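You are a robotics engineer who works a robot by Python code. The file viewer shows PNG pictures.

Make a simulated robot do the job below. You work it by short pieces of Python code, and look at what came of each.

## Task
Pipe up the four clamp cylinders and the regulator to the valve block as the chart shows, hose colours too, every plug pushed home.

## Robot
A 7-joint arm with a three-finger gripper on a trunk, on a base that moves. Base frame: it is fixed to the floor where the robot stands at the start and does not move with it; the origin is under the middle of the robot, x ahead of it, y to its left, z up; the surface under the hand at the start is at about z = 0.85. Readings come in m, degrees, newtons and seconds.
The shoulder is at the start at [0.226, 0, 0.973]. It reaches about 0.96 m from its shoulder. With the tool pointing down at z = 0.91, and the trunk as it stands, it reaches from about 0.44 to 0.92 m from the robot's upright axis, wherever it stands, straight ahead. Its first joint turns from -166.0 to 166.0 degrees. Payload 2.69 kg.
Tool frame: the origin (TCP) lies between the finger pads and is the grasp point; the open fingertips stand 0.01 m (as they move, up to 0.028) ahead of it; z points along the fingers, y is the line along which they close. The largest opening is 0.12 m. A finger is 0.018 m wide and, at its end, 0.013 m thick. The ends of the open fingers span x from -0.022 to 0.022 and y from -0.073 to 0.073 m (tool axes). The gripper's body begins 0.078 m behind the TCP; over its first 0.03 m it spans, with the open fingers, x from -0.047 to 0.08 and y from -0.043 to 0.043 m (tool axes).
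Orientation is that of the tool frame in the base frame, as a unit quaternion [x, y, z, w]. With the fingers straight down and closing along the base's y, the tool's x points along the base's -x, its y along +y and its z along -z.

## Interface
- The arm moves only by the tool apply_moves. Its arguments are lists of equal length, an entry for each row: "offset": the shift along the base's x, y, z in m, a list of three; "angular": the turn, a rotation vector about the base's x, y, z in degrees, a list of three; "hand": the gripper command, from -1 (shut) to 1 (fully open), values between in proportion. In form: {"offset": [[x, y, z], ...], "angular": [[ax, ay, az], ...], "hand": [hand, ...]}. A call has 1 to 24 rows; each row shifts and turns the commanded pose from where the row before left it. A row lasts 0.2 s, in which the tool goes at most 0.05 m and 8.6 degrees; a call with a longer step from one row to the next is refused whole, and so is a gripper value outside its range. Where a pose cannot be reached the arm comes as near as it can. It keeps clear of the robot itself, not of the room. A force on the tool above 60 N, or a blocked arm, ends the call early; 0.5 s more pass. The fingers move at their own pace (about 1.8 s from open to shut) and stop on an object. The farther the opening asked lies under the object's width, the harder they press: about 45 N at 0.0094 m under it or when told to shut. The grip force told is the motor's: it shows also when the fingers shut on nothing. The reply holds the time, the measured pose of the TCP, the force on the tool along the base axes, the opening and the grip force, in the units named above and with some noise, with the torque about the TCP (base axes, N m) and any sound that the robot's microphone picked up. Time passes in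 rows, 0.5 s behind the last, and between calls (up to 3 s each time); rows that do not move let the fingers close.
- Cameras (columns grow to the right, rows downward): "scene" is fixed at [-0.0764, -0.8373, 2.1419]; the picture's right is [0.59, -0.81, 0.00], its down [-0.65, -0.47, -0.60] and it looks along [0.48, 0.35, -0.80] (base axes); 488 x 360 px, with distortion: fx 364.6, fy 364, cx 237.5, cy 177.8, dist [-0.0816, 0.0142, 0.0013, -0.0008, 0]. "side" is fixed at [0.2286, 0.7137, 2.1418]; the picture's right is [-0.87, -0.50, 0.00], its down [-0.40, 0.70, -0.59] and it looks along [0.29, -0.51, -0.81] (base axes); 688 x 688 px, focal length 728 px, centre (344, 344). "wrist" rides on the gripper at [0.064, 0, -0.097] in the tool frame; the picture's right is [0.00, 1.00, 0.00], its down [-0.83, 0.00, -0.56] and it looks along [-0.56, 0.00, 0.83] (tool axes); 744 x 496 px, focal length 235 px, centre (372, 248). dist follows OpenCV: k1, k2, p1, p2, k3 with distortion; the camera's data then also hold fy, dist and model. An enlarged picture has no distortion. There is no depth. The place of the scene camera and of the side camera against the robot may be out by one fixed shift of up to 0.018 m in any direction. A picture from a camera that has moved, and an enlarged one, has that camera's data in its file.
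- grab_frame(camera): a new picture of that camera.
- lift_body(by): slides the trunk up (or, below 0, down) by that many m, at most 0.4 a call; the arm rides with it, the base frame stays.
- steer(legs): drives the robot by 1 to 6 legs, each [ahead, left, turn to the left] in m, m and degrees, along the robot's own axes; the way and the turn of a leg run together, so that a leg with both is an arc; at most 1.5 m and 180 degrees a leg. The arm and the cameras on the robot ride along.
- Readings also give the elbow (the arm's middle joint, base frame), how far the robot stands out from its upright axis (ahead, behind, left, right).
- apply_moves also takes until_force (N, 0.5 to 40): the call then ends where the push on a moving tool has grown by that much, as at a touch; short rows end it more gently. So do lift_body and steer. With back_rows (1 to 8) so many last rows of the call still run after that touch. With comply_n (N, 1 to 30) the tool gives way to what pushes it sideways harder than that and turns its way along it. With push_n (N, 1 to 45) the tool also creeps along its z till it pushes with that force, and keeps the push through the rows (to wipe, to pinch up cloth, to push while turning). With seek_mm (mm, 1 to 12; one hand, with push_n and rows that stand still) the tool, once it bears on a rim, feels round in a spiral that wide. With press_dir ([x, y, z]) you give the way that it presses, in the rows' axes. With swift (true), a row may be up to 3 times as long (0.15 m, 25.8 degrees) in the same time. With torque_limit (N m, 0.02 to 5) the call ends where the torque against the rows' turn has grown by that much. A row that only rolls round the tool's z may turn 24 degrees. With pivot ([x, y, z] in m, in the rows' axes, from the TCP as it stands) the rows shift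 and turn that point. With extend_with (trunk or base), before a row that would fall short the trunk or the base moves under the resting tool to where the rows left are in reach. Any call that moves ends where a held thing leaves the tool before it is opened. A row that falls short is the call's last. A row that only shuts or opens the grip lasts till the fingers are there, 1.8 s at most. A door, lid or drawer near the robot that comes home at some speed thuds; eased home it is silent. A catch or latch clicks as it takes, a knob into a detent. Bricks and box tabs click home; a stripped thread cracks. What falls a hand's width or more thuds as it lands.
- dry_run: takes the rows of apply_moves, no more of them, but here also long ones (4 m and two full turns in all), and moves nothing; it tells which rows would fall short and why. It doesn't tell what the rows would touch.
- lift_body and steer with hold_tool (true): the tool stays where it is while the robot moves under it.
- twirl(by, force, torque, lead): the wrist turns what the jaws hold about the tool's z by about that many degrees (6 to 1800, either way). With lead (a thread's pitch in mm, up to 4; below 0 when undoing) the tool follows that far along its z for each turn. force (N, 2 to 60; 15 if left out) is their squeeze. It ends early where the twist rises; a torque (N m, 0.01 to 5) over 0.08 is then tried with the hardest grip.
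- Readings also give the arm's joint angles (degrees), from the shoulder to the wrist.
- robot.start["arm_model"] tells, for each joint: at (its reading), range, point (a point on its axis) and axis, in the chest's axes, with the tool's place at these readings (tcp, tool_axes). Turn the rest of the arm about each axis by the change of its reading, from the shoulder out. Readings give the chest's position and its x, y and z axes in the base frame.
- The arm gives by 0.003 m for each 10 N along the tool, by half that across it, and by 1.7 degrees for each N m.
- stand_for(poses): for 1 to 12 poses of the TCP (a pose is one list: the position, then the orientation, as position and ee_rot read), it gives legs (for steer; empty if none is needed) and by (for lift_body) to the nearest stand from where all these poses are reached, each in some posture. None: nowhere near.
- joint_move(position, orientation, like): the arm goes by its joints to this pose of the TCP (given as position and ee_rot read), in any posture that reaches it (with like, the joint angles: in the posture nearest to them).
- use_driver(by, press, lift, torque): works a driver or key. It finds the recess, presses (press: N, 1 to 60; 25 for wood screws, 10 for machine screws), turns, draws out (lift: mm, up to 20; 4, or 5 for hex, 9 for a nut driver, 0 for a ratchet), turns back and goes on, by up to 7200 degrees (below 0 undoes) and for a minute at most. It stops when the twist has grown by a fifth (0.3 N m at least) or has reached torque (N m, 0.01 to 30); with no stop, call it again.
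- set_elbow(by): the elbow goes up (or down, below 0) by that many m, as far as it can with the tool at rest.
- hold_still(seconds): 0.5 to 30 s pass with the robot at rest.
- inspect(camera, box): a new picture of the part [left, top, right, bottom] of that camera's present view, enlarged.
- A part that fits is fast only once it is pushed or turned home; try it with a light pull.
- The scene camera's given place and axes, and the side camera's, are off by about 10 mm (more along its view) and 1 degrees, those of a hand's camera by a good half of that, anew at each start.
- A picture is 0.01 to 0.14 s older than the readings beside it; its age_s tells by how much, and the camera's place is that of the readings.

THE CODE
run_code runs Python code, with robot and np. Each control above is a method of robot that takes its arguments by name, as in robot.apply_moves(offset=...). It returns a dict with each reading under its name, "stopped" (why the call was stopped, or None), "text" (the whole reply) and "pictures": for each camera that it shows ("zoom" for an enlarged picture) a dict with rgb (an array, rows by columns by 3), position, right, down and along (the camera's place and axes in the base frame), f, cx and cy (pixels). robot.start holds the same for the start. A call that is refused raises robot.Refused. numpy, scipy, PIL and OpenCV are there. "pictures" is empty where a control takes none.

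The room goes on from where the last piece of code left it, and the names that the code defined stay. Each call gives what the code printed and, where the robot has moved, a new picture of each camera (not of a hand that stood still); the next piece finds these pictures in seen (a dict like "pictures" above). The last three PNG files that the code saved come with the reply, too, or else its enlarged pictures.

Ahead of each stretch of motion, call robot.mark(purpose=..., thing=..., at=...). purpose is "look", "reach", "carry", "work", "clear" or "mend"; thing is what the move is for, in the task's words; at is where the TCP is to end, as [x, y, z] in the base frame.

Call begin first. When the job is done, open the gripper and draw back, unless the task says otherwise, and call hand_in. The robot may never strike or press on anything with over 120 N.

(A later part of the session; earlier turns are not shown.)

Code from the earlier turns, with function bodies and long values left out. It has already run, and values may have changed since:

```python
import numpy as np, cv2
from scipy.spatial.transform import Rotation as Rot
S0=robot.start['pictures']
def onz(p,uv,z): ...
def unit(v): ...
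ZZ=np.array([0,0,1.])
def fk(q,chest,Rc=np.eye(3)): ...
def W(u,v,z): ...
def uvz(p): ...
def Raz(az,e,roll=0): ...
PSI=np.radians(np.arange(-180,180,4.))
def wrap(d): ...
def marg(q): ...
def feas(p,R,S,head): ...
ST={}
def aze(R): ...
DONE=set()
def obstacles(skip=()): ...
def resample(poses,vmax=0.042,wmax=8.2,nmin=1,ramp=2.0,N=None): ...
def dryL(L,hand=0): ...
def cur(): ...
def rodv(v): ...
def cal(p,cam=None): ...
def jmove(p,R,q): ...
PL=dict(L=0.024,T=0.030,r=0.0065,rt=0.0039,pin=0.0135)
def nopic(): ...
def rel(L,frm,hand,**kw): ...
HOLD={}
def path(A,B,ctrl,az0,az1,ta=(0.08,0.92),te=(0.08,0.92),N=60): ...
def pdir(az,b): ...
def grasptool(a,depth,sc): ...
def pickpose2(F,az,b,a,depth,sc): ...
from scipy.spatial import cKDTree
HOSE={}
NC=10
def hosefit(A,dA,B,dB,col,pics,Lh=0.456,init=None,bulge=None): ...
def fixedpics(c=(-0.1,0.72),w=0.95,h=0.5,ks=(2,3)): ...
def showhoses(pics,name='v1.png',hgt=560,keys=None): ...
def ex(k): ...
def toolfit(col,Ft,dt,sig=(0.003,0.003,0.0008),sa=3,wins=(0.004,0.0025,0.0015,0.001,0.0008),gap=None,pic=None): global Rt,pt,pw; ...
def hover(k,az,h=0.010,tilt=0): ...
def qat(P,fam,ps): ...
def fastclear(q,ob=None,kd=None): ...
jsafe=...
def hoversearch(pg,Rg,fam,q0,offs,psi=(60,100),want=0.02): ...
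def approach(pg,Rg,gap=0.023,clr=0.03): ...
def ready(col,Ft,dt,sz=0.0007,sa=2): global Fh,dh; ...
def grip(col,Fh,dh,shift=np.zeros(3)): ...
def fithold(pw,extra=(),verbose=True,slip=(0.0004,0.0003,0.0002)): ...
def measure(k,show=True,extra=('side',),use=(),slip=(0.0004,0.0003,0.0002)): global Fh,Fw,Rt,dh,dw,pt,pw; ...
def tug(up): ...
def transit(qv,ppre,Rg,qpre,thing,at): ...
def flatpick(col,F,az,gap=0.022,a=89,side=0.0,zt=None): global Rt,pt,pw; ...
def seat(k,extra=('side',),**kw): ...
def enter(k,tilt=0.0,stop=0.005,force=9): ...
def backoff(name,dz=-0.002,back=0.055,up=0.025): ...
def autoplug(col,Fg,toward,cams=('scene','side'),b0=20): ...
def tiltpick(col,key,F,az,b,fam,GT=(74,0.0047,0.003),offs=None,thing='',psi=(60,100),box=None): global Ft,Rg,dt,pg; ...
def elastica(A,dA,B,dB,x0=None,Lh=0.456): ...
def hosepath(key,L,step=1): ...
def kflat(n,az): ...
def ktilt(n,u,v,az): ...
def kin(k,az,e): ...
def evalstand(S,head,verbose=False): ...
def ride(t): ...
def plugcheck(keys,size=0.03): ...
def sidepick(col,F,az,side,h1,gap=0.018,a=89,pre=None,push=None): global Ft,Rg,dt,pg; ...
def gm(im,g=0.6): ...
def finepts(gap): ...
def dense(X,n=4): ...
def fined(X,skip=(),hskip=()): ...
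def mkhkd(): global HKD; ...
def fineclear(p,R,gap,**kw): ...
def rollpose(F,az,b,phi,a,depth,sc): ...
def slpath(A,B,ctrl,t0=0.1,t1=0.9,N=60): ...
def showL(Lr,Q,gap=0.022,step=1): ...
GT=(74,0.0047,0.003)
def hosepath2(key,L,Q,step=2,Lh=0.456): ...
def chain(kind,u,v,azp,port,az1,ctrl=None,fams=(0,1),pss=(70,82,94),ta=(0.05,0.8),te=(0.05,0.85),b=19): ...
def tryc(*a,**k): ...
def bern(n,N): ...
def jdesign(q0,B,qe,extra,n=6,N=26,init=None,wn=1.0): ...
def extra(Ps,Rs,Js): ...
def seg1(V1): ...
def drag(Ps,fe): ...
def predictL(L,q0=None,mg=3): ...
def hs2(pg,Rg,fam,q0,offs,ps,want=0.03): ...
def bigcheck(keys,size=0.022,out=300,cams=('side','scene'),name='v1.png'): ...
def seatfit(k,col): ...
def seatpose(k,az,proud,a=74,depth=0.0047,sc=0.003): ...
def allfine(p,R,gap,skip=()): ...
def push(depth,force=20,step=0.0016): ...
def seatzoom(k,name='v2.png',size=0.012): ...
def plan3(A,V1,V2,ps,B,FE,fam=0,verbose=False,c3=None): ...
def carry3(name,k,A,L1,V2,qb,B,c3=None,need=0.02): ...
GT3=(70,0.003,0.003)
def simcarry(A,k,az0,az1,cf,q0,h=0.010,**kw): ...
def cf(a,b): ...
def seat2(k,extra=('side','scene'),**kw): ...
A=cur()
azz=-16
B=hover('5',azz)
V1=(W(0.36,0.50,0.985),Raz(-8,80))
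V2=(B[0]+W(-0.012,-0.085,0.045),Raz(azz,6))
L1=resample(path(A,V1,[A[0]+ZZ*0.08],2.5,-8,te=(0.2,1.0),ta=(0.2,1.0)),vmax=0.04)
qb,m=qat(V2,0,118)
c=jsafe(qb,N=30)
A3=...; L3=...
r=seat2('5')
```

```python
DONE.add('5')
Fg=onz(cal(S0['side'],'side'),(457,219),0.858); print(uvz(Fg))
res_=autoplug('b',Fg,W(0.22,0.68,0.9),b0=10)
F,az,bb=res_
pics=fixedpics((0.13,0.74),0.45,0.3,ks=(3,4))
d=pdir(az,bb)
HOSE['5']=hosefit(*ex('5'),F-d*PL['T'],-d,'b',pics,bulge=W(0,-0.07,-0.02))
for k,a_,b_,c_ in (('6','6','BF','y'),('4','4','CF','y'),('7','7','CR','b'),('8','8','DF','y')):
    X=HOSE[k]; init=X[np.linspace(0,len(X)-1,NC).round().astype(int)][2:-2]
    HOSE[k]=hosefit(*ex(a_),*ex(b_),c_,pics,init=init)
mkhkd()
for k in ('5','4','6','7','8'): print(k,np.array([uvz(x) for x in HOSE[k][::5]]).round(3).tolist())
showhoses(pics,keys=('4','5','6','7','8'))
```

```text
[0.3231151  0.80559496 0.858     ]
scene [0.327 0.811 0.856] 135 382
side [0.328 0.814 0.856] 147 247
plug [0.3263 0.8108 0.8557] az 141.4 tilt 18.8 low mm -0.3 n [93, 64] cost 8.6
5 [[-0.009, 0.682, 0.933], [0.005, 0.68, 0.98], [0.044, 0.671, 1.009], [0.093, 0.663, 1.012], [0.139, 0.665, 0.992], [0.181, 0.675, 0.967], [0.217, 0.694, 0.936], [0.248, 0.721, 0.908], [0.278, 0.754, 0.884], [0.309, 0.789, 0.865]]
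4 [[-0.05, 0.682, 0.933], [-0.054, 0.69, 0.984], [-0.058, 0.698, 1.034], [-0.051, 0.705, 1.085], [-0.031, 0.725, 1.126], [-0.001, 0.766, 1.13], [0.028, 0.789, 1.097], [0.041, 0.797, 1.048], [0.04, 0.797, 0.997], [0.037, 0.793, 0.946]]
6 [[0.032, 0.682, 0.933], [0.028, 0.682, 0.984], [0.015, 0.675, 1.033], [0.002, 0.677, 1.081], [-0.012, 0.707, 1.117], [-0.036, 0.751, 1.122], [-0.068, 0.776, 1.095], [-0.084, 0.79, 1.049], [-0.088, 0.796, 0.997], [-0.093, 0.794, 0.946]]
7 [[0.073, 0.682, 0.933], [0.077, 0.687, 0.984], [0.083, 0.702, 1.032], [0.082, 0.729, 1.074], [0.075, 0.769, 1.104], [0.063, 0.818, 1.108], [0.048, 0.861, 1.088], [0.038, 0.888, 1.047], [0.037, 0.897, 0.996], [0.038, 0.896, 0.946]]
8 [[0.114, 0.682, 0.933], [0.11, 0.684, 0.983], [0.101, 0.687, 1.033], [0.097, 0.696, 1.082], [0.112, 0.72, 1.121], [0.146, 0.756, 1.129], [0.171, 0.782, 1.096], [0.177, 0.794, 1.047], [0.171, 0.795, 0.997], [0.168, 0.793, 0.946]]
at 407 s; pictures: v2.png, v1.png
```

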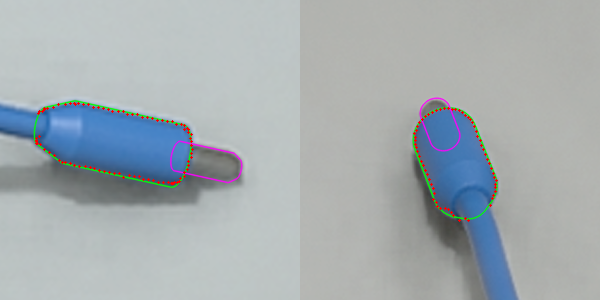

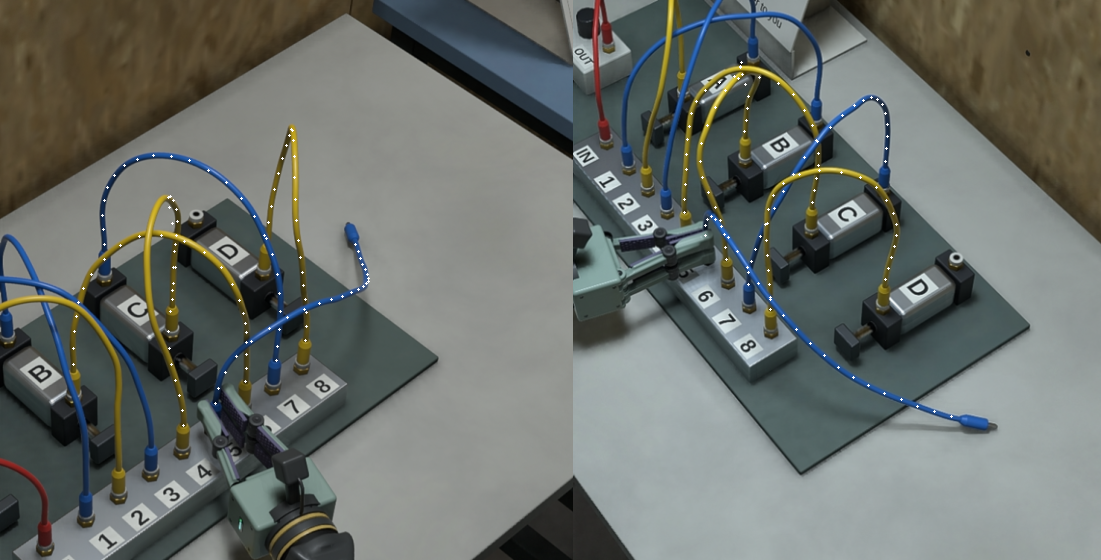

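```python
print(GT,GT3)
for a_,phi in ((74,0),(78,0),(70,0),(74,8),(74,-8)):
    G_=(a_,0.0047 if a_>=74 else 0.003,0.003)
    pg,Rg=rollpose(F,az,bb,phi,*G_); m,q=feas(pg,Rg,ST['S'],ST['head'])
    print(a_,phi,np.round(aze(Rg)),{k:(float(v[0]),v[1]) for k,v in fineclear(pg,Rg,0.02).items()})
    for fam in (0,1):
        ii=[i for i in np.nonzero(m[fam]>2)[0] if PSI[i]>0]
        print('   fam',fam,[(int(np.degrees(PSI[i])),q[fam,i].round().astype(int).tolist()) for i in ii[::2]])
for azz in (30,45,60,75):
    p_,R_=seatpose('DR',azz,0.0,*GT)
    m,q=feas(p_,R_,ST['S'],ST['head'])
    ii=[i for i in np.nonzero(m[0]>3)[0] if PSI[i]>0]
    print(azz,[(int(np.degrees(PSI[i])),q[0,i].round().astype(int).tolist()) for i in ii[::3]])
    print('    ',allfine(p_,R_,0.02,skip=['DR']))
```

```text
(74, 0.0047, 0.003) (70, 0.003, 0.003)
74 0 [141.  87.   0.] {'fp': (2.5, 'table'), 'fh': (3.8, 'table'), 'th': (3.2, 'table'), 'fprox': (13.8, 'h5'), 'tprox': (17.6, 'h5')}
   fam 0 []
   fam 1 [(52, [-4, 121, 115, 79, -126, -78, 6]), (59, [-6, 116, 108, 79, -119, -82, 3]), (68, [-7, 111, 101, 79, -113, -87, 1]), (76, [-8, 106, 95, 79, -107, -91, -1]), (84, [-8, 101, 89, 79, -101, -96, -2]), (92, [-8, 96, 82, 79, -95, -101, -3]), (100, [-7, 91, 76, 79, -88, -106, -3]), (108, [-5, 86, 70, 79, -82, -111, -3])]
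78 0 [141.  83.   0.] {'fp': (2.6, 'table'), 'fh': (5.6, 'table'), 'th': (4.1, 'table'), 'fprox': (16.9, 'h5'), 'tprox': (20.0, 'h5')}
   fam 0 []
   fam 1 [(48, [1, 122, 120, 74, -129, -81, 8]), (56, [-2, 117, 113, 74, -123, -85, 5]), (64, [-3, 113, 106, 74, -116, -89, 3]), (72, [-5, 108, 99, 74, -110, -93, 1]), (80, [-5, 103, 92, 74, -104, -98, -1]), (88, [-5, 99, 86, 74, -97, -103, -1]), (96, [-4, 94, 80, 74, -91, -108, -2]), (104, [-3, 89, 73, 74, -85, -113, -2])]
70 0 [141.  91.   0.] {'fp': (3.8, 'table'), 'fh': (3.3, 'table'), 'th': (3.6, 'table'), 'fprox': (12.1, 'h5'), 'tprox': (16.5, 'h5')}
   fam 0 []
   fam 1 [(52, [-7, 122, 114, 83, -126, -73, 5]), (59, [-9, 117, 107, 83, -119, -77, 2]), (68, [-11, 112, 100, 83, -113, -82, 0]), (76, [-11, 106, 94, 83, -107, -87, -2]), (84, [-11, 101, 88, 83, -101, -92, -3]), (92, [-11, 96, 82, 83, -95, -97, -4]), (100, [-10, 91, 76, 83, -89, -103, -4]), (108, [-8, 86, 70, 83, -83, -108, -3])]
74 8 [139.  87.   8.] {'fp': (3.9, 'table'), 'fh': (5.2, 'table'), 'th': (0.2, 'table'), 'fprox': (13.8, 'h5'), 'tprox': (17.6, 'h5')}
   fam 0 []
   fam 1 [(52, [-4, 122, 114, 84, -118, -76, 1]), (59, [-6, 117, 107, 84, -111, -81, -1]), (68, [-8, 112, 100, 84, -105, -86, -3]), (76, [-8, 106, 94, 84, -99, -91, -4]), (84, [-8, 101, 88, 84, -93, -97, -5]), (92, [-8, 96, 82, 84, -88, -102, -5]), (100, [-7, 90, 76, 84, -81, -107, -4]), (108, [-5, 85, 70, 84, -75, -113, -3])]
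74 -8 [144.  87.  -8.] {'fp': (-0.5, 'table'), 'fh': (0.9, 'table'), 'th': (4.6, 'table'), 'fprox': (13.8, 'h5'), 'tprox': (17.5, 'h5')}
   fam 0 [(48, [-2, 121, 121, 73, 43, 79, -168])]
   fam 1 [(48, [-2, 121, 121, 73, -137, -79, 12]), (56, [-4, 117, 113, 73, -130, -82, 8]), (64, [-6, 112, 106, 73, -124, -86, 5]), (72, [-7, 108, 99, 73, -117, -90, 3]), (80, [-8, 103, 93, 73, -111, -94, 1]), (88, [-8, 98, 86, 73, -105, -99, 0]), (96, [-7, 94, 80, 73, -98, -104, -1]), (104, [-6, 89, 73, 73, -92, -108, -2])]
30 [(52, [-19, 119, 115, 108, 149, 70, -117]), (64, [-22, 110, 107, 108, 153, 75, -108]), (76, [-25, 101, 99, 108, 158, 79, -99])]
     {'fprox': (24.9, 'blk14'), 'tprox': (15.5, 'h8'), 'body': (1.9, 'h8'), 'box': (32.2, 'pDF'), 'cam': (22.6, 'h8'), 'neck': (37.1, 'h5')}
45 [(48, [-7, 120, 121, 100, 136, 82, -120]), (59, [-11, 112, 111, 100, 143, 88, -113]), (72, [-14, 103, 102, 100, 151, 93, -106]), (84, [-15, 94, 94, 100, 160, 97, -97])]
     {'fprox': (24.8, 'blk14'), 'tprox': (37.1, 'blk14'), 'body': (25.0, 'h8'), 'box': (50.7, 'h5'), 'cam': (45.0, 'h8'), 'neck': (66.6, 'h5')}
60 [(44, [5, 119, 127, 87, 124, 91, -122]), (56, [0, 112, 117, 87, 133, 98, -117]), (68, [-3, 104, 107, 87, 143, 103, -110]), (80, [-5, 96, 98, 87, 154, 107, -103])]
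     {'fprox': (25.7, 'blk14'), 'tprox': (36.1, 'blk14'), 'body': (49.4, 'h8'), 'box': (67.4, 'h5'), 'cam': (64.3, 'h8'), 'neck': (84.2, 'h5')}
75 [(32, [19, 118, 143, 69, 106, 94, -122]), (44, [14, 114, 131, 69, 117, 100, -119]), (56, [10, 108, 119, 69, 127, 106, -116]), (68, [7, 102, 109, 69, 139, 111, -111])]
     {'fprox': (25.8, 'blk14'), 'tprox': (35.2, 'blk14'), 'body': (73.2, 'h8'), 'box': (73.2, 'plate'), 'cam': (82.9, 'h8'), 'neck': (101.1, 'h5')}
at 407 s; pictures: none, as the robot has not moved
```

```python
pg,Rg,_=pickpose2(F,az,bb,*GT)+(0,)
A=cur(); hz=unit(A[1][:,2]*[1,1,0]); ob_=obstacles(); kd_=cKDTree(np.vstack([dense(X) for X in HOSE.values()]))
def jeval(q0,q1,N=24):
    r=[fastclear(q0+(q1-q0)*t,ob_,kd_) for t in np.linspace(0,1,N+1)]; C=np.array([x[0] for x in r]); P=np.array([x[1] for x in r])
    t=np.clip((P-P[0])@(P[-1]-P[0])/np.sum((P[-1]-P[0])**2),0,1); dev=np.linalg.norm(P-P[0]-np.outer(t,P[-1]-P[0]),axis=1).max(); sink=min(P[0,2],P[-1,2])-P[:,2].min()
    return C.min(),dev,sink,np.linalg.norm(np.diff(P,axis=0),axis=1).sum(),C.argmin()
out=[]
for bk in ((-0.04,0.575,0.96,-16,3),(-0.03,0.565,0.99,-16,15),(0.02,0.555,1.0,-12,30),(0.08,0.56,1.01,-5,45),(0.16,0.56,1.02,0,58),(0.02,0.56,0.98,10,10),(0.08,0.55,1.0,20,25)):
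    Cb=(W(*bk[:3]),Raz(bk[3],bk[4]))
    Lc=resample(path(A,Cb,[A[0]-hz*0.06,A[0]-hz*0.09+ZZ*0.01] if bk[0]>-0.035 else [A[0]-hz*0.05],-16,bk[3],ta=(0.3,1),te=(0.3,1)),vmax=0.035); Qc=predictL(Lc); q0=Qc[-1]
    for h in (0.05,0.075):
        p=pg-Rg[:,2]*h; m,q=feas(p,Rg,ST['S'],ST['head'])
        for ps in (64,80,96):
            i=np.argmin(np.abs(np.degrees(PSI)-ps))
            if m[1,i]<5: continue
            e_=jeval(q0,q[1,i]); out.append((np.round(e_,3).tolist(),bk,h,ps,q0.round().astype(int).tolist(),round(marg(Qc).min())))
out.sort(key=lambda o:-min(o[0][0],0.03)*30+10*max(0,o[0][1]-0.18)+10*max(0,o[0][2]-0.04)+o[0][3]*0.3)
for o_ in out[:14]: print(o_)
```

```text
([-0.002, 0.15, 0.0, 0.495, 8.0], (0.08, 0.55, 1.0, 20, 25), 0.075, 96, [-102, 114, 72, 156, -48, -42, 96], -9)
([-0.003, 0.129, 0.017, 0.461, 18.0], (0.08, 0.55, 1.0, 20, 25), 0.075, 64, [-102, 114, 72, 156, -48, -42, 96], -9)
([-0.004, 0.136, 0.0, 0.473, 19.0], (0.08, 0.55, 1.0, 20, 25), 0.075, 80, [-102, 114, 72, 156, -48, -42, 96], -9)
([-0.004, 0.147, 0.0, 0.493, 18.0], (0.08, 0.55, 1.0, 20, 25), 0.05, 96, [-102, 114, 72, 156, -48, -42, 96], -9)
([-0.006, 0.125, 0.009, 0.455, 19.0], (0.08, 0.55, 1.0, 20, 25), 0.05, 64, [-102, 114, 72, 156, -48, -42, 96], -9)
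([-0.006, 0.132, 0.0, 0.469, 17.0], (0.08, 0.55, 1.0, 20, 25), 0.05, 80, [-102, 114, 72, 156, -48, -42, 96], -9)
([-0.003, 0.232, 0.001, 0.681, 16.0], (0.02, 0.56, 0.98, 10, 10), 0.075, 96, [-105, 112, 96, 147, 21, -22, 56], 0)
([-0.007, 0.227, 0.0, 0.674, 16.0], (0.02, 0.56, 0.98, 10, 10), 0.05, 96, [-105, 112, 96, 147, 21, -22, 56], 0)
([-0.016, 0.216, 0.007, 0.652, 16.0], (0.02, 0.56, 0.98, 10, 10), 0.05, 80, [-105, 112, 96, 147, 21, -22, 56], 0)
([-0.017, 0.221, 0.01, 0.662, 16.0], (0.02, 0.56, 0.98, 10, 10), 0.075, 80, [-105, 112, 96, 147, 21, -22, 56], 0)
([-0.024, 0.209, 0.021, 0.636, 15.0], (0.02, 0.56, 0.98, 10, 10), 0.05, 64, [-105, 112, 96, 147, 21, -22, 56], 0)
([-0.026, 0.214, 0.027, 0.648, 16.0], (0.02, 0.56, 0.98, 10, 10), 0.075, 64, [-105, 112, 96, 147, 21, -22, 56], 0)
([-0.002, 0.287, 0.0, 0.766, 18.0], (0.02, 0.555, 1.0, -12, 30), 0.075, 80, [-105, 117, 85, 130, 22, 24, 50], 0)
([-0.001, 0.294, 0.0, 0.795, 16.0], (0.08, 0.56, 1.01, -5, 45), 0.05, 64, [-101, 121, 70, 135, 57, 36, -3], 1)
at 407 s; pictures: none, as the robot has not moved
```

```python
import time
Cb=(A[0]-hz*0.085+ZZ*0.035,Raz(-16,3))
Lc=resample(path(A,Cb,[A[0]-hz*0.05],-16,-16),vmax=0.035); Qc=predictL(Lc); q0=Qc[-1]; print(uvz(Cb[0]),q0.round()); showL(Lc,Qc,0.02)
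ph=pg-Rg[:,2]*0.06; m,q=feas(ph,Rg,ST['S'],ST['head']); q1=q[1,np.argmin(np.abs(np.degrees(PSI)-80))]; print(q1.round())
for t in np.linspace(0,1,11):
    qq=q0+(q1-q0)*t; c,p=fastclear(qq,ob_,kd_); R_=fk(qq,ST['chest'],ST['Rc'])[1]; print(round(t,1),round(c,3),uvz(p).round(3),np.round(aze(R_)),qq.round())
rng=np.random.default_rng(0)
def cost(qv,N=10):
    if marg(qv)<6: return 99,None
    a=jeval(q0,qv,N); b=jeval(qv,q1,N)
    c=min(a[0],b[0]); jt=(np.abs(qv-q0).max()+np.abs(q1-qv).max())/180
    return 40*max(0,0.035-c)+10*max(0,max(a[1],b[1])-0.15)+10*max(0,max(a[2],b[2])-0.03)+(a[3]+b[3])+0.3*jt,(np.round(a,3),np.round(b,3))
t0=time.time(); res_=[]
for s in range(4):
    qv=(q0+q1)/2+np.array([10,10,-10,10,0,0,0])*s*0.5; bc,info=cost(qv); sg=20
    for it in range(260):
        c_=qv+rng.normal(size=7)*sg*(rng.random(7)<0.5); cc,ii=cost(c_)
        if cc<bc: qv,bc,info=c_,cc,ii
        if it%65==64: sg*=0.55
    p_,R_=fk(qv,ST['chest'],ST['Rc'])[:2]; res_.append((bc,qv)); print(round(bc,3),qv.round(),uvz(p_).round(3),np.round(aze(R_)),info,round(time.time()-t0))
    if time.time()-t0>80: break
```

```text
[-0.04001313  0.579076    0.9632    ] [-99.  80.  90. 117.  24.  29.  75.]
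[-0.019  0.653  0.928] [-16.  -1.   1.] [-89  72  93 114  27  22  80] fing (0, 'p5') elb 157 (4, 'fing', '5')
[-0.025  0.631  0.932] [-16.  -0.   0.] [-92  73  93 115  26  24  79] fing (11, 'p4') elb 180 (18, 'fing', '4')
[-0.033  0.603  0.944] [-16.   2.   0.] [-96  77  92 116  25  27  77] fing (34, 'blk0') elb 211 (44, 'fing', '4')
[-0.038  0.585  0.958] [-16.   3.   0.] [-99  79  91 117  24  29  75] fing (55, 'blk0') elb 212 (63, 'fing', '4')
[-0.04   0.579  0.963] [-16.   3.   0.] [-99  80  90 117  24  29  75] fing (63, 'blk0') elb 212 (69, 'fing', '4')
[  -7.  108.   89.   74. -107.  -99.    0.]
0.0 0.062 [-0.04   0.579  0.963] [-16.   3.  -0.] [-99.  80.  90. 117.  24.  29.  75.]
0.1 0.015 [-0.067  0.643  0.991] [-10.  -2.  18.] [-90.  82.  90. 113.  11.  17.  68.]
0.2 -0.002 [-0.089  0.706  1.004] [-3. -2. 37.] [-81.  85.  90. 109.  -2.   4.  60.]
0.3 -0.001 [-0.1    0.764  1.001] [ 9.  2. 54.] [-72.  88.  90. 104. -15.  -9.  53.]
0.4 -0.003 [-0.093  0.816  0.986] [38. 11. 69.] [-62.  91.  90. 100. -28. -22.  45.]
0.5 -0.019 [-0.067  0.857  0.963] [92. 56. 69.] [-53.  94.  89.  96. -41. -35.  38.]
0.6 -0.009 [-0.018  0.882  0.938] [121. 109.  56.] [-44.  96.  89.  92. -55. -47.  30.]
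0.7 -0.029 [0.05  0.889 0.919] [132. 110.  41.] [-35.  99.  89.  87. -68. -60.  23.]
0.8 -0.044 [0.134 0.877 0.91 ] [137. 105.  25.] [-25. 102.  89.  83. -81. -73.  15.]
0.9 -0.001 [0.224 0.844 0.916] [140.  97.  12.] [-16. 105.  89.  79. -94. -86.   8.]
1.0 0.046 [0.313 0.794 0.941] [141.  87.  -0.] [  -7.  108.   89.   74. -107.  -99.    0.]
1.131 [-54.  69.  27. 139. -73. -76.  55.] [0.154 0.595 1.206] [124. 172.  83.] (array([0.035, 0.149, 0.   , 0.466, 2.   ]), array([3.70e-02, 3.00e-02, 1.00e-03, 3.81e-01, 3.00e+00])) 15
2.216 [ -46.  112.   93.  113. -101.  -35.   38.] [0.238 0.781 0.93 ] [112. 126.  33.] (array([1.00e-03, 1.19e-01, 0.00e+00, 4.44e-01, 7.00e+00]), array([0.01 , 0.031, 0.007, 0.104, 0.   ])) 28
2.23 [-44. 116.  95. 109. -51. -40.  -1.] [0.12  0.856 0.998] [128. 133.  60.] (array([-0.   ,  0.06 ,  0.   ,  0.353,  6.   ]), array([1.00e-03, 3.80e-02, 3.00e-03, 2.39e-01, 4.00e+00])) 42
1.208 [-58.  83.  26. 139. -76. -71.  58.] [0.195 0.579 1.262] [ 4.  2. 80.] (array([0.039, 0.149, 0.   , 0.517, 2.   ]), array([0.041, 0.044, 0.   , 0.417, 5.   ])) 57
at 407 s; pictures: none, as the robot has not moved
```

```python
H5=HOSE['5']
Ft,dt=grasptool(*GT); HOLD0=dict(HOLD); HOLD.update(F=Ft,d=dt)
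def offgrasp(F,az,b,dl,G_,phi=0):
    C=F-pdir(az,b)*0.012; F2=C+pdir(az+dl,b)*0.012; return rollpose(F2,az+dl,b,phi,*G_)
for dl,phi in ((-8,0),(-12,0),(-15,0),(-8,-3),(-12,-3)):
    p_,R_=offgrasp(F,az,bb,dl,GT,phi); m,q=feas(p_,R_,ST['S'],ST['head'])
    print(dl,phi,[(int(np.degrees(PSI[i])),q[0,i][[1,5,6]].round().astype(int).tolist()) for i in np.nonzero(m[0]>2)[0][::2] if PSI[i]>0],{k:(float(v[0]),v[1]) for k,v in fineclear(p_,R_,0.026).items()})
pgA,RgA=offgrasp(F,az,bb,-13,GT); qA=qat((pgA,RgA),0,68)[0]; qB=qat((pg,Rg),1,80)[0]
HOSE.pop('5'); mkhkd()
def cf(a,b): return [a+W(0.0,-0.04,0.16),W(0.29,0.70,1.16),W(0.20,0.80,1.22),b+W(0.0,0.02,0.17),b+W(0,0,0.06)]
for nm,A_,q_,a0 in (('A',(pgA,RgA),qA,128),('B',(pg,Rg),qB,141)):
    B,L,Q=simcarry(A_,'DR',a0,58,cf,q_,ta=(0.03,0.5),te=(0.02,0.45))
    err=max(np.linalg.norm(fk(q,ST['chest'],ST['Rc'])[0]-p) for (p,R),q in zip(L,Q))
    print(nm,len(L),Q.min(0).round(),Q.max(0).round(),round(err,4))
    if nm=='A': showL(L,Q,0.013,2); Xs=hosepath2('5',L,Q,step=2)
HOSE['5']=H5; mkhkd()
```

```text
-8 0 [(52, [121, 78, -166]), (59, [116, 82, -169])] {'fp': (2.5, 'table'), 'fh': (3.8, 'table'), 'th': (3.2, 'table'), 'fprox': (19.7, 'h5'), 'tprox': (16.9, 'h5')}
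-12 0 [(52, [121, 78, -162]), (59, [116, 82, -165]), (68, [111, 87, -167]), (76, [106, 91, -169])] {'fp': (2.5, 'table'), 'fh': (3.8, 'table'), 'th': (3.2, 'table'), 'fprox': (21.8, 'h5'), 'tprox': (15.9, 'h5')}
-15 0 [(52, [121, 78, -159]), (59, [116, 82, -162]), (68, [111, 86, -164]), (76, [106, 91, -166]), (84, [101, 96, -167]), (92, [96, 101, -168]), (100, [91, 106, -168]), (108, [86, 111, -167])] {'fp': (2.5, 'table'), 'fh': (3.8, 'table'), 'th': (3.2, 'table'), 'fprox': (23.3, 'h5'), 'tprox': (15.3, 'h5')}
-8 -3 [(56, [118, 81, -166]), (64, [113, 85, -169])] {'fp': (1.2, 'table'), 'fh': (2.5, 'table'), 'th': (3.8, 'table'), 'fprox': (19.9, 'h5'), 'tprox': (17.1, 'h5')}
-12 -3 [(56, [118, 81, -162]), (64, [113, 85, -165]), (72, [108, 90, -167]), (80, [103, 95, -168]), (88, [98, 99, -170]), (108, [87, 112, -170])] {'fp': (1.2, 'table'), 'fh': (2.5, 'table'), 'th': (3.8, 'table'), 'fprox': (22.0, 'h5'), 'tprox': (16.2, 'h5')}
A 22 [ -10.  106.   89.   69.   65.   87. -166.] [  7. 129. 106.  97. 143. 120. -99.] 0.0
[0.309 0.792 0.89 ] [128.  87.  -0.] [  -8  112  101   79   67   87 -166] fing (11, 'table') elb 135 (59, 'cam', '8')
[0.307 0.776 0.951] [124.  81.   0.] [  -5  117   99   75   65   97 -161] fing (71, 'table') elb 180 (61, 'cam', '8')
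[0.301 0.763 1.009] [114.  69.   0.] [   1  121  100   70   68  111 -150] fing (93, 'pDF') elb 194 (71, 'cam', '8')
[0.292 0.757 1.05 ] [104.  57.   0.] [   5  126  105   69   73  117 -138] fing (103, 'pDF') elb 200 (79, 'fing', '8')
[0.281 0.758 1.083] [93. 45.  0.] [   7  129  106   73   83  119 -127] fing (122, 'pDF') elb 203 (68, 'fing', '8')
[0.268 0.764 1.11 ] [82. 34.  0.] [   4  129  103   80   96  120 -119] fing (130, 'pDF') elb 205 (62, 'fing', '8')
[0.253 0.776 1.131] [71. 23.  0.] [  -1  128   97   90  112  119 -111] fing (138, 'pDF') elb 205 (54, 'fing', '8')
[0.227 0.807 1.143] [58. 16.  0.] [ -10  122   89   97  130  113 -100] fing (145, 'pDF') elb 201 (41, 'fing', '8')
[0.195 0.86  1.109] [58. 16.  0.] [ -8 118  95  89 135 106 -99] fing (129, 'pDF') elb 193 (48, 'fing', '8')
[0.184 0.885 1.043] [58. 16.  0.] [  -6  112  100   87  139  103 -103] fing (81, 'pDF') elb 145 (47, 'body', '8')
[0.182 0.888 0.979] [58. 16.  0.] [  -5  107  104   88  142  102 -108] fing (34, 'pDR') elb 108 (43, 'body', '8')
0 [0.31 0.79 0.89] [128.  87.] top 1.035 bend 3.5 over [('6', 1), ('7', 3), ('8', 2)] hand 26 fore 97 others (59, 'cam', '8')
2 [0.31 0.78 0.95] [124.  81.] top 1.068 bend 2.9 over [('6', 3), ('7', 42), ('8', 4)] hand 40 fore 112 others (61, 'cam', '8')
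4 [0.3  0.76 1.01] [114.  69.] top 1.102 bend 2.4 over [('6', -2), ('7', 56), ('8', 0)] hand 62 fore 130 others (71, 'cam', '8')
6 [0.29 0.76 1.05] [104.  57.] top 1.128 bend 2.3 over [('6', -39), ('7', 61), ('8', 2)] hand 82 fore 147 others (79, 'fing', '8')
8 [0.28 0.76 1.08] [93. 45.] top 1.149 bend 2.5 over [('6', -48), ('7', 67), ('8', 20)] hand 89 fore 159 others (68, 'fing', '8')
10 [0.27 0.76 1.11] [82. 34.] top 1.17 bend 3.1 over [('6', -58), ('7', 72), ('8', 35)] hand 91 fore 165 others (62, 'fing', '8')
12 [0.25 0.78 1.13] [71. 23.] top 1.189 bend 4.0 over [('6', -66), ('7', 76), ('8', 51)] hand 91 fore 174 others (54, 'fing', '8')
14 [0.23 0.81 1.14] [58. 16.] top 1.201 bend 4.7 over [('6', -68), ('7', 72), ('8', 87)] hand 90 fore 187 others (41, 'fing', '8')
16 [0.2  0.86 1.11] [58. 16.] top 1.178 bend 4.2 over [('6', -66), ('7', 54)] hand 88 fore 193 others (48, 'fing', '8')
18 [0.18 0.89 1.04] [58. 16.] top 1.139 bend 3.6 over [('6', -74), ('7', 24)] hand 83 fore 186 others (47, 'body', '8')
20 [0.18 0.89 0.98] [58. 16.] top 1.108 bend 3.4 over [('6', -85), ('7', 0)] hand 78 fore 179 others (43, 'body', '8')
21 [0.18 0.89 0.97] [58. 16.] top 1.103 bend 3.4 over [('6', -87), ('7', -3)] hand 78 fore 178 others (44, 'body', '8')
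B 23 [ -10.  104.   89.   64. -115. -121.   -2.] [ 11. 130. 113.  97. -37. -94.  81.] 0.0
at 407 s; pictures: none, as the robot has not moved
```

```python
print([l for l in ST['r']['text'].split('\n') if 'trunk' in l])
import contextlib
@contextlib.contextmanager
def trunk(dz):
    s,c=ST['S'].copy(),ST['chest'].copy(); ST['S']=s+ZZ*dz; ST['chest']=c+ZZ*dz
    try: yield
    finally: ST['S']=s; ST['chest']=c
HOSE.pop('5'); mkhkd()
for dz in (0.08,0.12,0.16,0.22):
  with trunk(dz):
    for dl in (0,-6,-12):
        p_,R_=offgrasp(F,az,bb,dl,GT,0); m,q=feas(p_,R_,ST['S'],ST['head'])
        print(dz,dl,[(int(np.degrees(PSI[i])),q[0,i][[1,2,5,6]].round().astype(int).tolist()) for i in np.nonzero(m[0]>2)[0][::3] if PSI[i]>0])
    p_,R_=offgrasp(F,az,bb,-10,GT,0); q_=qat((p_,R_),0,60)[0]
    B,L,Q=simcarry((p_,R_),'DR',131,58,cf,q_,ta=(0.03,0.5),te=(0.02,0.45))
    print('   carry',Q.min(0).round(),Q.max(0).round(),Q[-1].round())
HOSE['5']=H5; mkhkd()
```

```text
['trunk travel left (down, up): [-0.596, 0.017]']
0.08 0 []
0.08 -6 [(40, [121, 131, 64, -166])]
0.08 -12 [(48, [117, 123, 68, -163]), (59, [110, 113, 75, -167]), (72, [103, 103, 83, -170])]
   carry [  -8.  104.   99.   75.   62.   75. -169.] [   6.  126.  115.  102.  142.  116. -110.] [  -2.  104.  115.   88.  142.   99. -118.]
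0.12 0 []
0.12 -6 [(40, [118, 133, 61, -167])]
0.12 -12 [(40, [118, 133, 61, -161]), (52, [112, 122, 67, -166]), (64, [105, 112, 75, -169]), (112, [74, 74, 105, -169]), (124, [67, 64, 112, -165])]
   carry [  -6.  103.  105.   77.   62.   71. -169.] [   6.  123.  121.  104.  141.  114. -115.] [   1.  103.  121.   86.  141.   97. -122.]
0.16 0 []
0.16 -6 [(36, [116, 139, 56, -166]), (128, [62, 63, 111, -169])]
0.16 -12 [(32, [118, 144, 54, -158]), (44, [112, 132, 60, -163]), (56, [106, 121, 67, -168]), (104, [76, 83, 97, -170]), (116, [69, 73, 104, -167]), (128, [62, 63, 111, -163])]
   carry [  -4.  101.  112.   79.   62.   67. -169.] [   8.  121.  126.  105.  140.  112. -121.] [   4.  101.  126.   84.  140.   94. -127.]
0.22 0 [(140, [51, 54, 111, -168])]
0.22 -6 [(40, [108, 138, 54, -168]), (132, [56, 62, 107, -165]), (144, [49, 49, 112, -160])]
0.22 -12 [(40, [108, 138, 54, -163]), (52, [103, 128, 60, -167]), (64, [96, 118, 68, -170]), (104, [72, 86, 92, -168]), (116, [65, 77, 99, -165]), (128, [58, 66, 105, -161]), (140, [51, 54, 111, -156])]
   carry [   0.   99.  123.   78.   63.   62. -170.] [  13.  121.  136.  105.  137.  106. -129.] [   9.   99.  136.   79.  137.   89. -134.]
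at 407 s; pictures: none, as the robot has not moved
```

```python
for pos in ((0.30,0.77,0.96),(0.29,0.76,1.0),(0.275,0.755,1.05),(0.26,0.765,1.09),(0.24,0.79,1.11),(0.21,0.84,1.10)):
    print(pos,'   az:',(110,95,80,65,50,35))
    for e in (70,55,40,25,10):
        row=[]
        for a_ in (110,95,80,65,50,35):
            m,q=feas(W(*pos),Raz(a_,e),ST['S'],ST['head']); mm=m[0][PSI>0].max() if q is not None else -99; row.append(int(mm))
        print('   e',e,row)
```

```text
(0.3, 0.77, 0.96)    az: (110, 95, 80, 65, 50, 35)
   e 70 [7, 8, 9, 12, 14, 17]
   e 55 [3, 5, 6, 9, 13, 16]
   e 40 [1, 2, 3, 6, 9, 15]
   e 25 [-5, 0, 0, 2, 6, 12]
   e 10 [-11, -4, 0, 0, 2, 8]
(0.29, 0.76, 1.0)    az: (110, 95, 80, 65, 50, 35)
   e 70 [4, 5, 6, 9, 12, 14]
   e 55 [0, 2, 3, 7, 10, 14]
   e 40 [-2, -1, 0, 4, 7, 13]
   e 25 [-4, -2, -1, 0, 4, 11]
   e 10 [-11, -3, -3, -2, 0, 7]
(0.275, 0.755, 1.05)    az: (110, 95, 80, 65, 50, 35)
   e 70 [0, 1, 3, 5, 8, 11]
   e 55 [-3, -1, 0, 4, 7, 12]
   e 40 [-5, -4, -2, 1, 6, 12]
   e 25 [-6, -6, -4, -1, 3, 10]
   e 10 [-12, -7, -6, -4, 0, 7]
(0.26, 0.765, 1.09)    az: (110, 95, 80, 65, 50, 35)
   e 70 [-1, 0, 1, 3, 5, 8]
   e 55 [-5, -2, 0, 2, 5, 10]
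   e 40 [-6, -6, -3, 0, 4, 10]
   e 25 [-7, -6, -5, -1, 3, 10]
   e 10 [-10, -7, -8, -4, 1, 9]
(0.24, 0.79, 1.11)    az: (110, 95, 80, 65, 50, 35)
   e 70 [-2, 0, 0, 3, 5, 8]
   e 55 [-4, -3, 0, 2, 6, 10]
   e 40 [-5, -5, -2, 1, 6, 12]
   e 25 [-9, -5, -4, -1, 5, 12]
   e 10 [-9, -6, -5, -2, 3, 13]
(0.21, 0.84, 1.1)    az: (110, 95, 80, 65, 50, 35)
   e 70 [-99, 2, 3, 5, 7, 9]
   e 55 [-99, 1, 2, 5, 9, 13]
   e 40 [-99, 0, 1, 5, 10, 15]
   e 25 [-99, 0, 2, 3, 10, 17]
   e 10 [-99, 3, -1, 2, 8, 13]
at 407 s; pictures: none, as the robot has not moved
```

```python
from scipy.interpolate import PchipInterpolator
def keypath(A,B,keys,az0,az1,N=80):
    """smooth path through keys (u,v,z,az,e)"""
    a0,e0,_=aze(A[1]); a1,e1,_=aze(B[1]); K=np.array([np.r_[uvz(A[0]),az0+wrap(a0-az0),e0]]+[list(k) for k in keys]+[np.r_[uvz(B[0]),az1+wrap(a1-az1),e1]])
    s=np.r_[0,np.cumsum(np.maximum(np.linalg.norm(np.diff(K[:,:3],axis=0),axis=1)/0.04,np.linalg.norm(np.diff(K[:,3:],axis=0),axis=1)/8))]; f=PchipInterpolator(s/s[-1],K)
    d0=Rot.from_matrix(Raz(K[0,3],K[0,4]).T@A[1]).as_rotvec(); d1=Rot.from_matrix(Raz(K[-1,3],K[-1,4]).T@B[1]).as_rotvec(); out=[]
    for t in np.linspace(0,1,N+1):
        k=f(t); out.append((W(*k[:3]),Raz(k[3],k[4])@rodv(d0*(1-t)+d1*t)))
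    return out
HOSE.pop('5'); mkhkd()
pgA,RgA=offgrasp(F,az,bb,-12,GT); qA=qat((pgA,RgA),0,60)[0]
B=hover('DR',51)
KEYS=[(0.31,0.78,0.925,122,86),(0.305,0.755,0.985,85,76),(0.29,0.74,1.04,50,58),(0.265,0.75,1.095,38,32),(0.235,0.80,1.115,42,17),(0.195,0.868,1.08,49,16),(0.181,0.886,1.01,51,16)]
L=resample(keypath((pgA,RgA),B,KEYS,129,51),vmax=0.038); Q=predictL(L,q0=qA)
print(len(L),Q.min(0).round(),Q.max(0).round()); showL(L,Q,0.013,2); Xs=hosepath2('5',L,Q,step=2)
HOSE['5']=H5; mkhkd()
```

```text
24 [ -24.  108.   75.   79.   60.   83. -164.] [ -6. 121. 107. 116. 144. 101. -98.]
[0.31  0.791 0.89 ] [128.  87.   0.] [  -6  117  107   79   61   83 -164] fing (11, 'table') elb 152 (60, 'cam', '8')
[0.31  0.774 0.94 ] [116.  85.   0.] [  -8  121  103   80   60   88 -153] fing (61, 'table') elb 188 (55, 'cam', '8')
[0.308 0.763 0.965] [100.  81.   0.] [  -8  121   99   81   64   94 -140] fing (84, 'table') elb 198 (52, 'cam', '8')
[0.305 0.755 0.985] [85. 76.  0.] [  -9  121   94   85   70   98 -128] fing (103, 'table') elb 199 (63, 'cam', '8')
[0.301 0.747 1.006] [70. 70.  0.] [ -12  121   89   90   77  100 -117] fing (102, 'pDF') elb 201 (77, 'cam', '8')
[0.294 0.741 1.028] [55. 63.  0.] [ -16  121   83   98   84  101 -107] fing (105, 'pDF') elb 204 (90, 'cam', '8')
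[0.284 0.741 1.058] [45. 51.  0.] [ -20  121   78  106   96  101 -100] fing (109, 'pDF') elb 206 (87, 'fing', '8')
[0.27  0.747 1.088] [38. 36.  0.] [-24 121  75 114 109 100 -98] fing (118, 'pDF') elb 208 (66, 'fing', '8')
[0.246 0.78  1.112] [40. 20. -0.] [ -22  121   81  115  127  101 -100] fing (123, 'pDF') elb 207 (40, 'fing', '8')
[0.21  0.843 1.101] [46. 16. -0.] [ -16  119   91  102  134   98 -100] fing (116, 'pDF') elb 200 (38, 'fing', '8')
[0.185 0.881 1.045] [50. 16.  0.] [ -11  114   99   94  139   97 -102] body (79, 'pDF') elb 151 (36, 'body', '8')
[0.181 0.886 0.98 ] [51. 16.  0.] [ -10  109  104   95  143   96 -107] fing (34, 'pDR') elb 110 (31, 'body', '8')
0 [0.31 0.79 0.89] [128.  87.] top 1.035 bend 3.5 over [('6', 1), ('7', 3), ('8', 2)] hand 27 fore 109 others (60, 'cam', '8')
2 [0.31 0.77 0.94] [116.  85.] top 1.064 bend 3.1 over [('6', 3), ('7', 21), ('8', 0)] hand 32 fore 124 others (55, 'cam', '8')
4 [0.31 0.76 0.96] [100.  81.] top 1.079 bend 2.9 over [('6', -70), ('7', 11), ('8', -30)] hand 39 fore 141 others (52, 'cam', '8')
6 [0.3  0.75 0.99] [85. 76.] top 1.087 bend 2.7 over [('6', -78), ('7', 2), ('8', -42)] hand 50 fore 159 others (63, 'cam', '8')
8 [0.3  0.75 1.01] [70. 70.] top 1.097 bend 2.6 over [('6', -87), ('7', 3), ('8', -30)] hand 62 fore 175 others (77, 'cam', '8')
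10 [0.29 0.74 1.03] [55. 63.] top 1.108 bend 2.6 over [('6', -85), ('7', 6), ('8', -10)] hand 73 fore 188 others (90, 'cam', '8')
12 [0.28 0.74 1.06] [45. 51.] top 1.129 bend 2.9 over [('6', -84), ('7', 21), ('8', 0)] hand 84 fore 195 others (87, 'fing', '8')
14 [0.27 0.75 1.09] [38. 36.] top 1.155 bend 3.4 over [('6', -76), ('7', 44), ('8', 21)] hand 88 fore 199 others (66, 'fing', '8')
16 [0.25 0.78 1.11] [40. 20.] top 1.178 bend 4.1 over [('6', -66), ('7', 66), ('8', 44)] hand 88 fore 199 others (40, 'fing', '8')
18 [0.21 0.84 1.1 ] [46. 16.] top 1.172 bend 4.1 over [('6', -74), ('7', 51)] hand 85 fore 197 others (38, 'fing', '8')
20 [0.18 0.88 1.04] [50. 16.] top 1.14 bend 3.6 over [('6', -74), ('7', 24)] hand 80 fore 187 others (36, 'body', '8')
22 [0.18 0.89 0.98] [51. 16.] top 1.108 bend 3.4 over [('6', -85), ('7', 0)] hand 75 fore 178 others (31, 'body', '8')
23 [0.18 0.89 0.97] [51. 16.] top 1.103 bend 3.4 over [('6', -87), ('7', -3)] hand 74 fore 177 others (32, 'body', '8')
at 407 s; pictures: none, as the robot has not moved
```

```python
HOLD.update(HOLD0)
A=cur(); hz=unit(A[1][:,2]*[1,1,0]); ob_=obstacles(); kd_=cKDTree(np.vstack([dense(X) for X in HOSE.values()]))
out=[]
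for bk in ((0.23,0.56,1.0,-5,58),(0.16,0.565,1.0,-8,48),(0.30,0.56,1.0,5,68),(0.10,0.57,0.99,-12,35)):
    Cb=(W(*bk[:3]),Raz(bk[3],bk[4]))
    Lc=resample(path(A,Cb,[A[0]-hz*0.07,A[0]-hz*0.11+W(0.02,0,0.03)],-16,bk[3],ta=(0.3,1),te=(0.2,0.95)),vmax=0.04); Qc=predictL(Lc); q0=Qc[-1]
    cl=min(min(fastclear(q,ob_,kd_)[0] for q in Qc[3:]),9)
    for h in (0.05,0.07):
        p=pgA-RgA[:,2]*h; m,q=feas(p,RgA,ST['S'],ST['head'])
        for ps in (60,68,76):
            i=np.argmin(np.abs(np.degrees(PSI)-ps))
            e_=jeval(q0,q[0,i]); out.append((np.round(e_,3).tolist(),bk,h,ps,q0.round().astype(int).tolist(),round(marg(Qc).min()),round(cl,3),q[0,i].round().astype(int).tolist()))
out.sort(key=lambda o:-min(o[0][0],0.035)*30+10*max(0,o[0][1]-0.18)+10*max(0,o[0][2]-0.04)+o[0][3]*0.3)
for o_ in out[:24]: print(o_)
```

```text
([0.05, 0.015, 0.0, 0.244, 20.0], (0.3, 0.56, 1.0, 5, 68), 0.07, 60, [-54, 121, 59, 137, 68, 77, -68], 0, np.float64(0.041), [-5, 120, 105, 73, 58, 89, -163])
([0.036, 0.018, 0.0, 0.249, 24.0], (0.3, 0.56, 1.0, 5, 68), 0.05, 60, [-54, 121, 59, 137, 68, 77, -68], 0, np.float64(0.041), [-5, 119, 106, 75, 58, 87, -163])
([0.047, 0.026, 0.0, 0.249, 19.0], (0.3, 0.56, 1.0, 5, 68), 0.07, 68, [-54, 121, 59, 137, 68, 77, -68], 0, np.float64(0.041), [-6, 116, 98, 73, 64, 93, -165])
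([0.036, 0.029, 0.0, 0.255, 24.0], (0.3, 0.56, 1.0, 5, 68), 0.05, 68, [-54, 121, 59, 137, 68, 77, -68], 0, np.float64(0.041), [-7, 114, 99, 75, 65, 91, -166])
([0.043, 0.039, 0.0, 0.257, 19.0], (0.3, 0.56, 1.0, 5, 68), 0.07, 76, [-54, 121, 59, 137, 68, 77, -68], 0, np.float64(0.041), [-6, 111, 91, 73, 70, 97, -167])
([0.036, 0.041, 0.0, 0.264, 24.0], (0.3, 0.56, 1.0, 5, 68), 0.05, 76, [-54, 121, 59, 137, 68, 77, -68], 0, np.float64(0.041), [-7, 110, 92, 75, 71, 95, -167])
([0.022, 0.048, 0.0, 0.279, 17.0], (0.23, 0.56, 1.0, -5, 58), 0.07, 68, [-78, 121, 58, 142, 68, 58, -42], 2, np.float64(0.044), [-6, 116, 98, 73, 64, 93, -165])
([0.021, 0.061, 0.0, 0.295, 17.0], (0.23, 0.56, 1.0, -5, 58), 0.05, 76, [-78, 121, 58, 142, 68, 58, -42], 2, np.float64(0.044), [-7, 110, 92, 75, 71, 95, -167])
([0.02, 0.06, 0.0, 0.29, 17.0], (0.23, 0.56, 1.0, -5, 58), 0.07, 76, [-78, 121, 58, 142, 68, 58, -42], 2, np.float64(0.044), [-6, 111, 91, 73, 70, 97, -167])
([0.018, 0.049, 0.0, 0.283, 11.0], (0.23, 0.56, 1.0, -5, 58), 0.05, 68, [-78, 121, 58, 142, 68, 58, -42], 2, np.float64(0.044), [-7, 114, 99, 75, 65, 91, -166])
([0.015, 0.037, 0.0, 0.271, 12.0], (0.23, 0.56, 1.0, -5, 58), 0.07, 60, [-78, 121, 58, 142, 68, 58, -42], 2, np.float64(0.044), [-5, 120, 105, 73, 58, 89, -163])
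([0.012, 0.037, 0.0, 0.274, 13.0], (0.23, 0.56, 1.0, -5, 58), 0.05, 60, [-78, 121, 58, 142, 68, 58, -42], 2, np.float64(0.044), [-5, 119, 106, 75, 58, 87, -163])
([-0.001, 0.065, 0.0, 0.324, 14.0], (0.16, 0.565, 1.0, -8, 48), 0.05, 68, [-94, 121, 65, 142, 65, 39, -20], 2, np.float64(0.048), [-7, 114, 99, 75, 65, 91, -166])
([-0.001, 0.074, 0.0, 0.33, 9.0], (0.16, 0.565, 1.0, -8, 48), 0.07, 76, [-94, 121, 65, 142, 65, 39, -20], 2, np.float64(0.048), [-6, 111, 91, 73, 70, 97, -167])
([-0.001, 0.073, 0.0, 0.332, 9.0], (0.16, 0.565, 1.0, -8, 48), 0.05, 76, [-94, 121, 65, 142, 65, 39, -20], 2, np.float64(0.048), [-7, 110, 92, 75, 71, 95, -167])
([-0.002, 0.06, 0.0, 0.318, 10.0], (0.16, 0.565, 1.0, -8, 48), 0.05, 60, [-94, 121, 65, 142, 65, 39, -20], 2, np.float64(0.048), [-5, 119, 106, 75, 58, 87, -163])
([-0.002, 0.062, 0.001, 0.318, 12.0], (0.16, 0.565, 1.0, -8, 48), 0.07, 60, [-94, 121, 65, 142, 65, 39, -20], 2, np.float64(0.048), [-5, 120, 105, 73, 58, 89, -163])
([-0.002, 0.067, 0.0, 0.322, 8.0], (0.16, 0.565, 1.0, -8, 48), 0.07, 68, [-94, 121, 65, 142, 65, 39, -20], 2, np.float64(0.048), [-6, 116, 98, 73, 64, 93, -165])
([-0.002, 0.062, 0.0, 0.344, 6.0], (0.1, 0.57, 0.99, -12, 35), 0.07, 76, [-102, 121, 79, 139, 47, 19, 17], 2, np.float64(0.053), [-6, 111, 91, 73, 70, 97, -167])
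([-0.002, 0.063, 0.003, 0.345, 10.0], (0.1, 0.57, 0.99, -12, 35), 0.07, 68, [-102, 121, 79, 139, 47, 19, 17], 2, np.float64(0.053), [-6, 116, 98, 73, 64, 93, -165])
([-0.003, 0.06, 0.0, 0.344, 10.0], (0.1, 0.57, 0.99, -12, 35), 0.05, 68, [-102, 121, 79, 139, 47, 19, 17], 2, np.float64(0.053), [-7, 114, 99, 75, 65, 91, -166])
([-0.004, 0.06, 0.0, 0.344, 8.0], (0.1, 0.57, 0.99, -12, 35), 0.05, 76, [-102, 121, 79, 139, 47, 19, 17], 2, np.float64(0.053), [-7, 110, 92, 75, 71, 95, -167])
([-0.004, 0.062, 0.006, 0.346, 17.0], (0.1, 0.57, 0.99, -12, 35), 0.05, 60, [-102, 121, 79, 139, 47, 19, 17], 2, np.float64(0.053), [-5, 119, 106, 75, 58, 87, -163])
([-0.004, 0.065, 0.012, 0.348, 10.0], (0.1, 0.57, 0.99, -12, 35), 0.07, 60, [-102, 121, 79, 139, 47, 19, 17], 2, np.float64(0.053), [-5, 120, 105, 73, 58, 89, -163])
at 407 s; pictures: none, as the robot has not moved
```

```python
ph=pgA-RgA[:,2]*0.05
Cb=(A[0]-hz*0.06+ZZ*0.012,Raz(-16,1))
Lc=resample(path(A,Cb,[A[0]-hz*0.04],-16,-16),vmax=0.03); Qc=predictL(Lc); showL(Lc,Qc,0.02)
for KEYS in ([(-0.015,0.575,0.975,-13,9),(0.07,0.565,0.995,-6,32),(0.19,0.565,1.005,3,60),(0.30,0.61,1.01,42,80),(0.322,0.73,0.985,100,86)],
             [(0.0,0.585,0.97,-14,7),(0.09,0.575,0.99,-10,26),(0.20,0.57,1.0,-2,55),(0.305,0.61,1.005,40,79),(0.322,0.73,0.985,100,86)]):
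    Lr=resample(keypath(Cb,(ph,RgA),KEYS,-16,129),vmax=0.045,wmax=8.3); Q=predictL(Lr,q0=Qc[-1])
    print(len(Lr),Q.min(0).round(),Q.max(0).round()); showL(Lr,Q,0.024,2)
    print(dryL(Lc[-1:]+Lr))
```

```text
[-0.018  0.656  0.928] [-16.  -1.   1.] [-89  72  93 113  27  22  79] fing (0, 'p5') elb 155 (3, 'fing', '5')
[-0.022  0.641  0.929] [-16.  -1.   0.] [-91  72  93 114  26  23  79] fing (6, 'p4') elb 169 (13, 'fing', '4')
[-0.028  0.621  0.933] [-16.   0.   0.] [-94  74  93 115  26  25  79] fing (20, 'p4') elb 189 (26, 'fing', '4')
[-0.032  0.607  0.938] [-16.   1.   0.] [-96  75  92 116  26  27  78] fing (27, 'blk0') elb 203 (39, 'fing', '4')
[-0.033  0.603  0.94 ] [-16.   1.   0.] [-96  75  92 116  26  27  78] fing (31, 'blk0') elb 207 (43, 'fing', '4')
26 [-106.   78.   59.   75.   20.   11. -165.] [ -6. 125. 101. 141.  70.  95.  76.]
[-0.03   0.596  0.948] [-15.   2.   0.] [-98  78  92 118  25  26  76] fing (41, 'blk0') elb 212 (50, 'fing', '4')
[0.005 0.57  0.984] [-11.  15.   0.] [-103  101   90  130   23   16   62] fing (74, 'p5') elb 212 (72, 'fing', '5')
[0.066 0.565 0.994] [-6. 31.  0.] [-106  125   82  139   32   11   31] fing (82, 'p6') elb 212 (63, 'fing', '5')
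[0.13  0.565 1.001] [-2. 47.  0.] [-96 121  66 141  70  39 -25] fing (84, 'p8') elb 212 (63, 'fing', '5')
[0.198 0.565 1.005] [ 4. 62.  0.] [-76 121  59 137  68  65 -47] fing (105, 'p8') elb 212 (81, 'fing', '5')
[0.251 0.577 1.008] [17. 71.  0.] [-55 121  62 130  67  82 -71] fing (125, 'table') elb 212 (96, 'fing', '5')
[0.287 0.596 1.01 ] [32. 78.  0.] [-41 121  67 122  65  90 -89] fing (128, 'table') elb 212 (103, 'fing', '5')
[0.304 0.62  1.01 ] [48. 81.  0.] [ -33  121   72  115   63   94 -105] fing (129, 'table') elb 212 (100, 'fing', '5')
[0.313 0.651 1.006] [64. 83.  0.] [ -27  121   78  107   63   95 -118] fing (126, 'table') elb 210 (89, 'fing', '5')
[0.319 0.687 0.998] [81. 85.  0.] [ -21  121   83   99   62   95 -130] fing (119, 'table') elb 206 (79, 'fing', '5')
[0.322 0.723 0.987] [97. 86.  0.] [ -16  121   89   90   62   94 -142] fing (108, 'table') elb 203 (69, 'fing', '5')
[0.32  0.759 0.967] [113.  87.   0.] [ -11  119   95   83   62   92 -154] fing (88, 'table') elb 196 (54, 'fing', '5')
[0.313 0.791 0.936] [127.  87.   0.] [  -7  116  100   76   63   90 -164] fing (57, 'table') elb 168 (35, 'fing', '5')
every row is in reach
26 [-104.   78.   60.   75.   18.    7. -165.] [ -6. 128. 101. 144.  73.  94.  76.]
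[-0.027  0.598  0.948] [-16.   2.   0.] [-97  78  92 118  25  25  76] fing (40, 'blk0') elb 212 (48, 'fing', '4')
[0.037 0.579 0.981] [-12.  14.   0.] [-102  101   91  134   23   12   62] fing (65, 'p6') elb 212 (58, 'fing', '5')
[0.108 0.574 0.992] [-9. 30.  0.] [-104  128   81  143   28    7   32] fing (72, 'p7') elb 212 (54, 'fing', '5')
[0.168 0.571 0.998] [-5. 47.  0.] [-93 121  64 143  73  39 -30] fing (82, 'p8') elb 212 (64, 'fing', '5')
[0.224 0.572 1.001] [ 3. 61.  0.] [-72 121  60 139  71  65 -52] fing (114, 'p8') elb 212 (82, 'fing', '5')
[0.267 0.583 1.004] [16. 70.  0.] [-52 121  63 131  69  82 -73] fing (120, 'table') elb 212 (97, 'fing', '5')
[0.296 0.6   1.005] [31. 77.  0.] [-40 121  68 123  66  90 -90] fing (123, 'table') elb 212 (106, 'fing', '5')
[0.309 0.62  1.005] [47. 80.  0.] [ -32  121   73  115   64   93 -105] fing (124, 'table') elb 212 (101, 'fing', '5')
[0.316 0.65  1.001] [64. 83.  0.] [ -27  121   78  107   63   94 -118] fing (121, 'table') elb 210 (89, 'fing', '5')
[0.32  0.686 0.995] [80. 85.  0.] [ -21  121   84   99   63   94 -130] fing (116, 'table') elb 206 (78, 'fing', '5')
[0.322 0.722 0.987] [96. 86.  0.] [ -16  121   89   91   62   94 -142] fing (108, 'table') elb 203 (69, 'fing', '5')
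[0.319 0.758 0.968] [113.  87.   0.] [ -11  119   95   83   62   92 -153] fing (89, 'table') elb 197 (55, 'fing', '5')
[0.313 0.791 0.936] [127.  87.   0.] [  -7  116  100   76   63   90 -164] fing (57, 'table') elb 169 (35, 'fing', '5')
every row is in reach
at 407 s; pictures: scene, wrist, side
```

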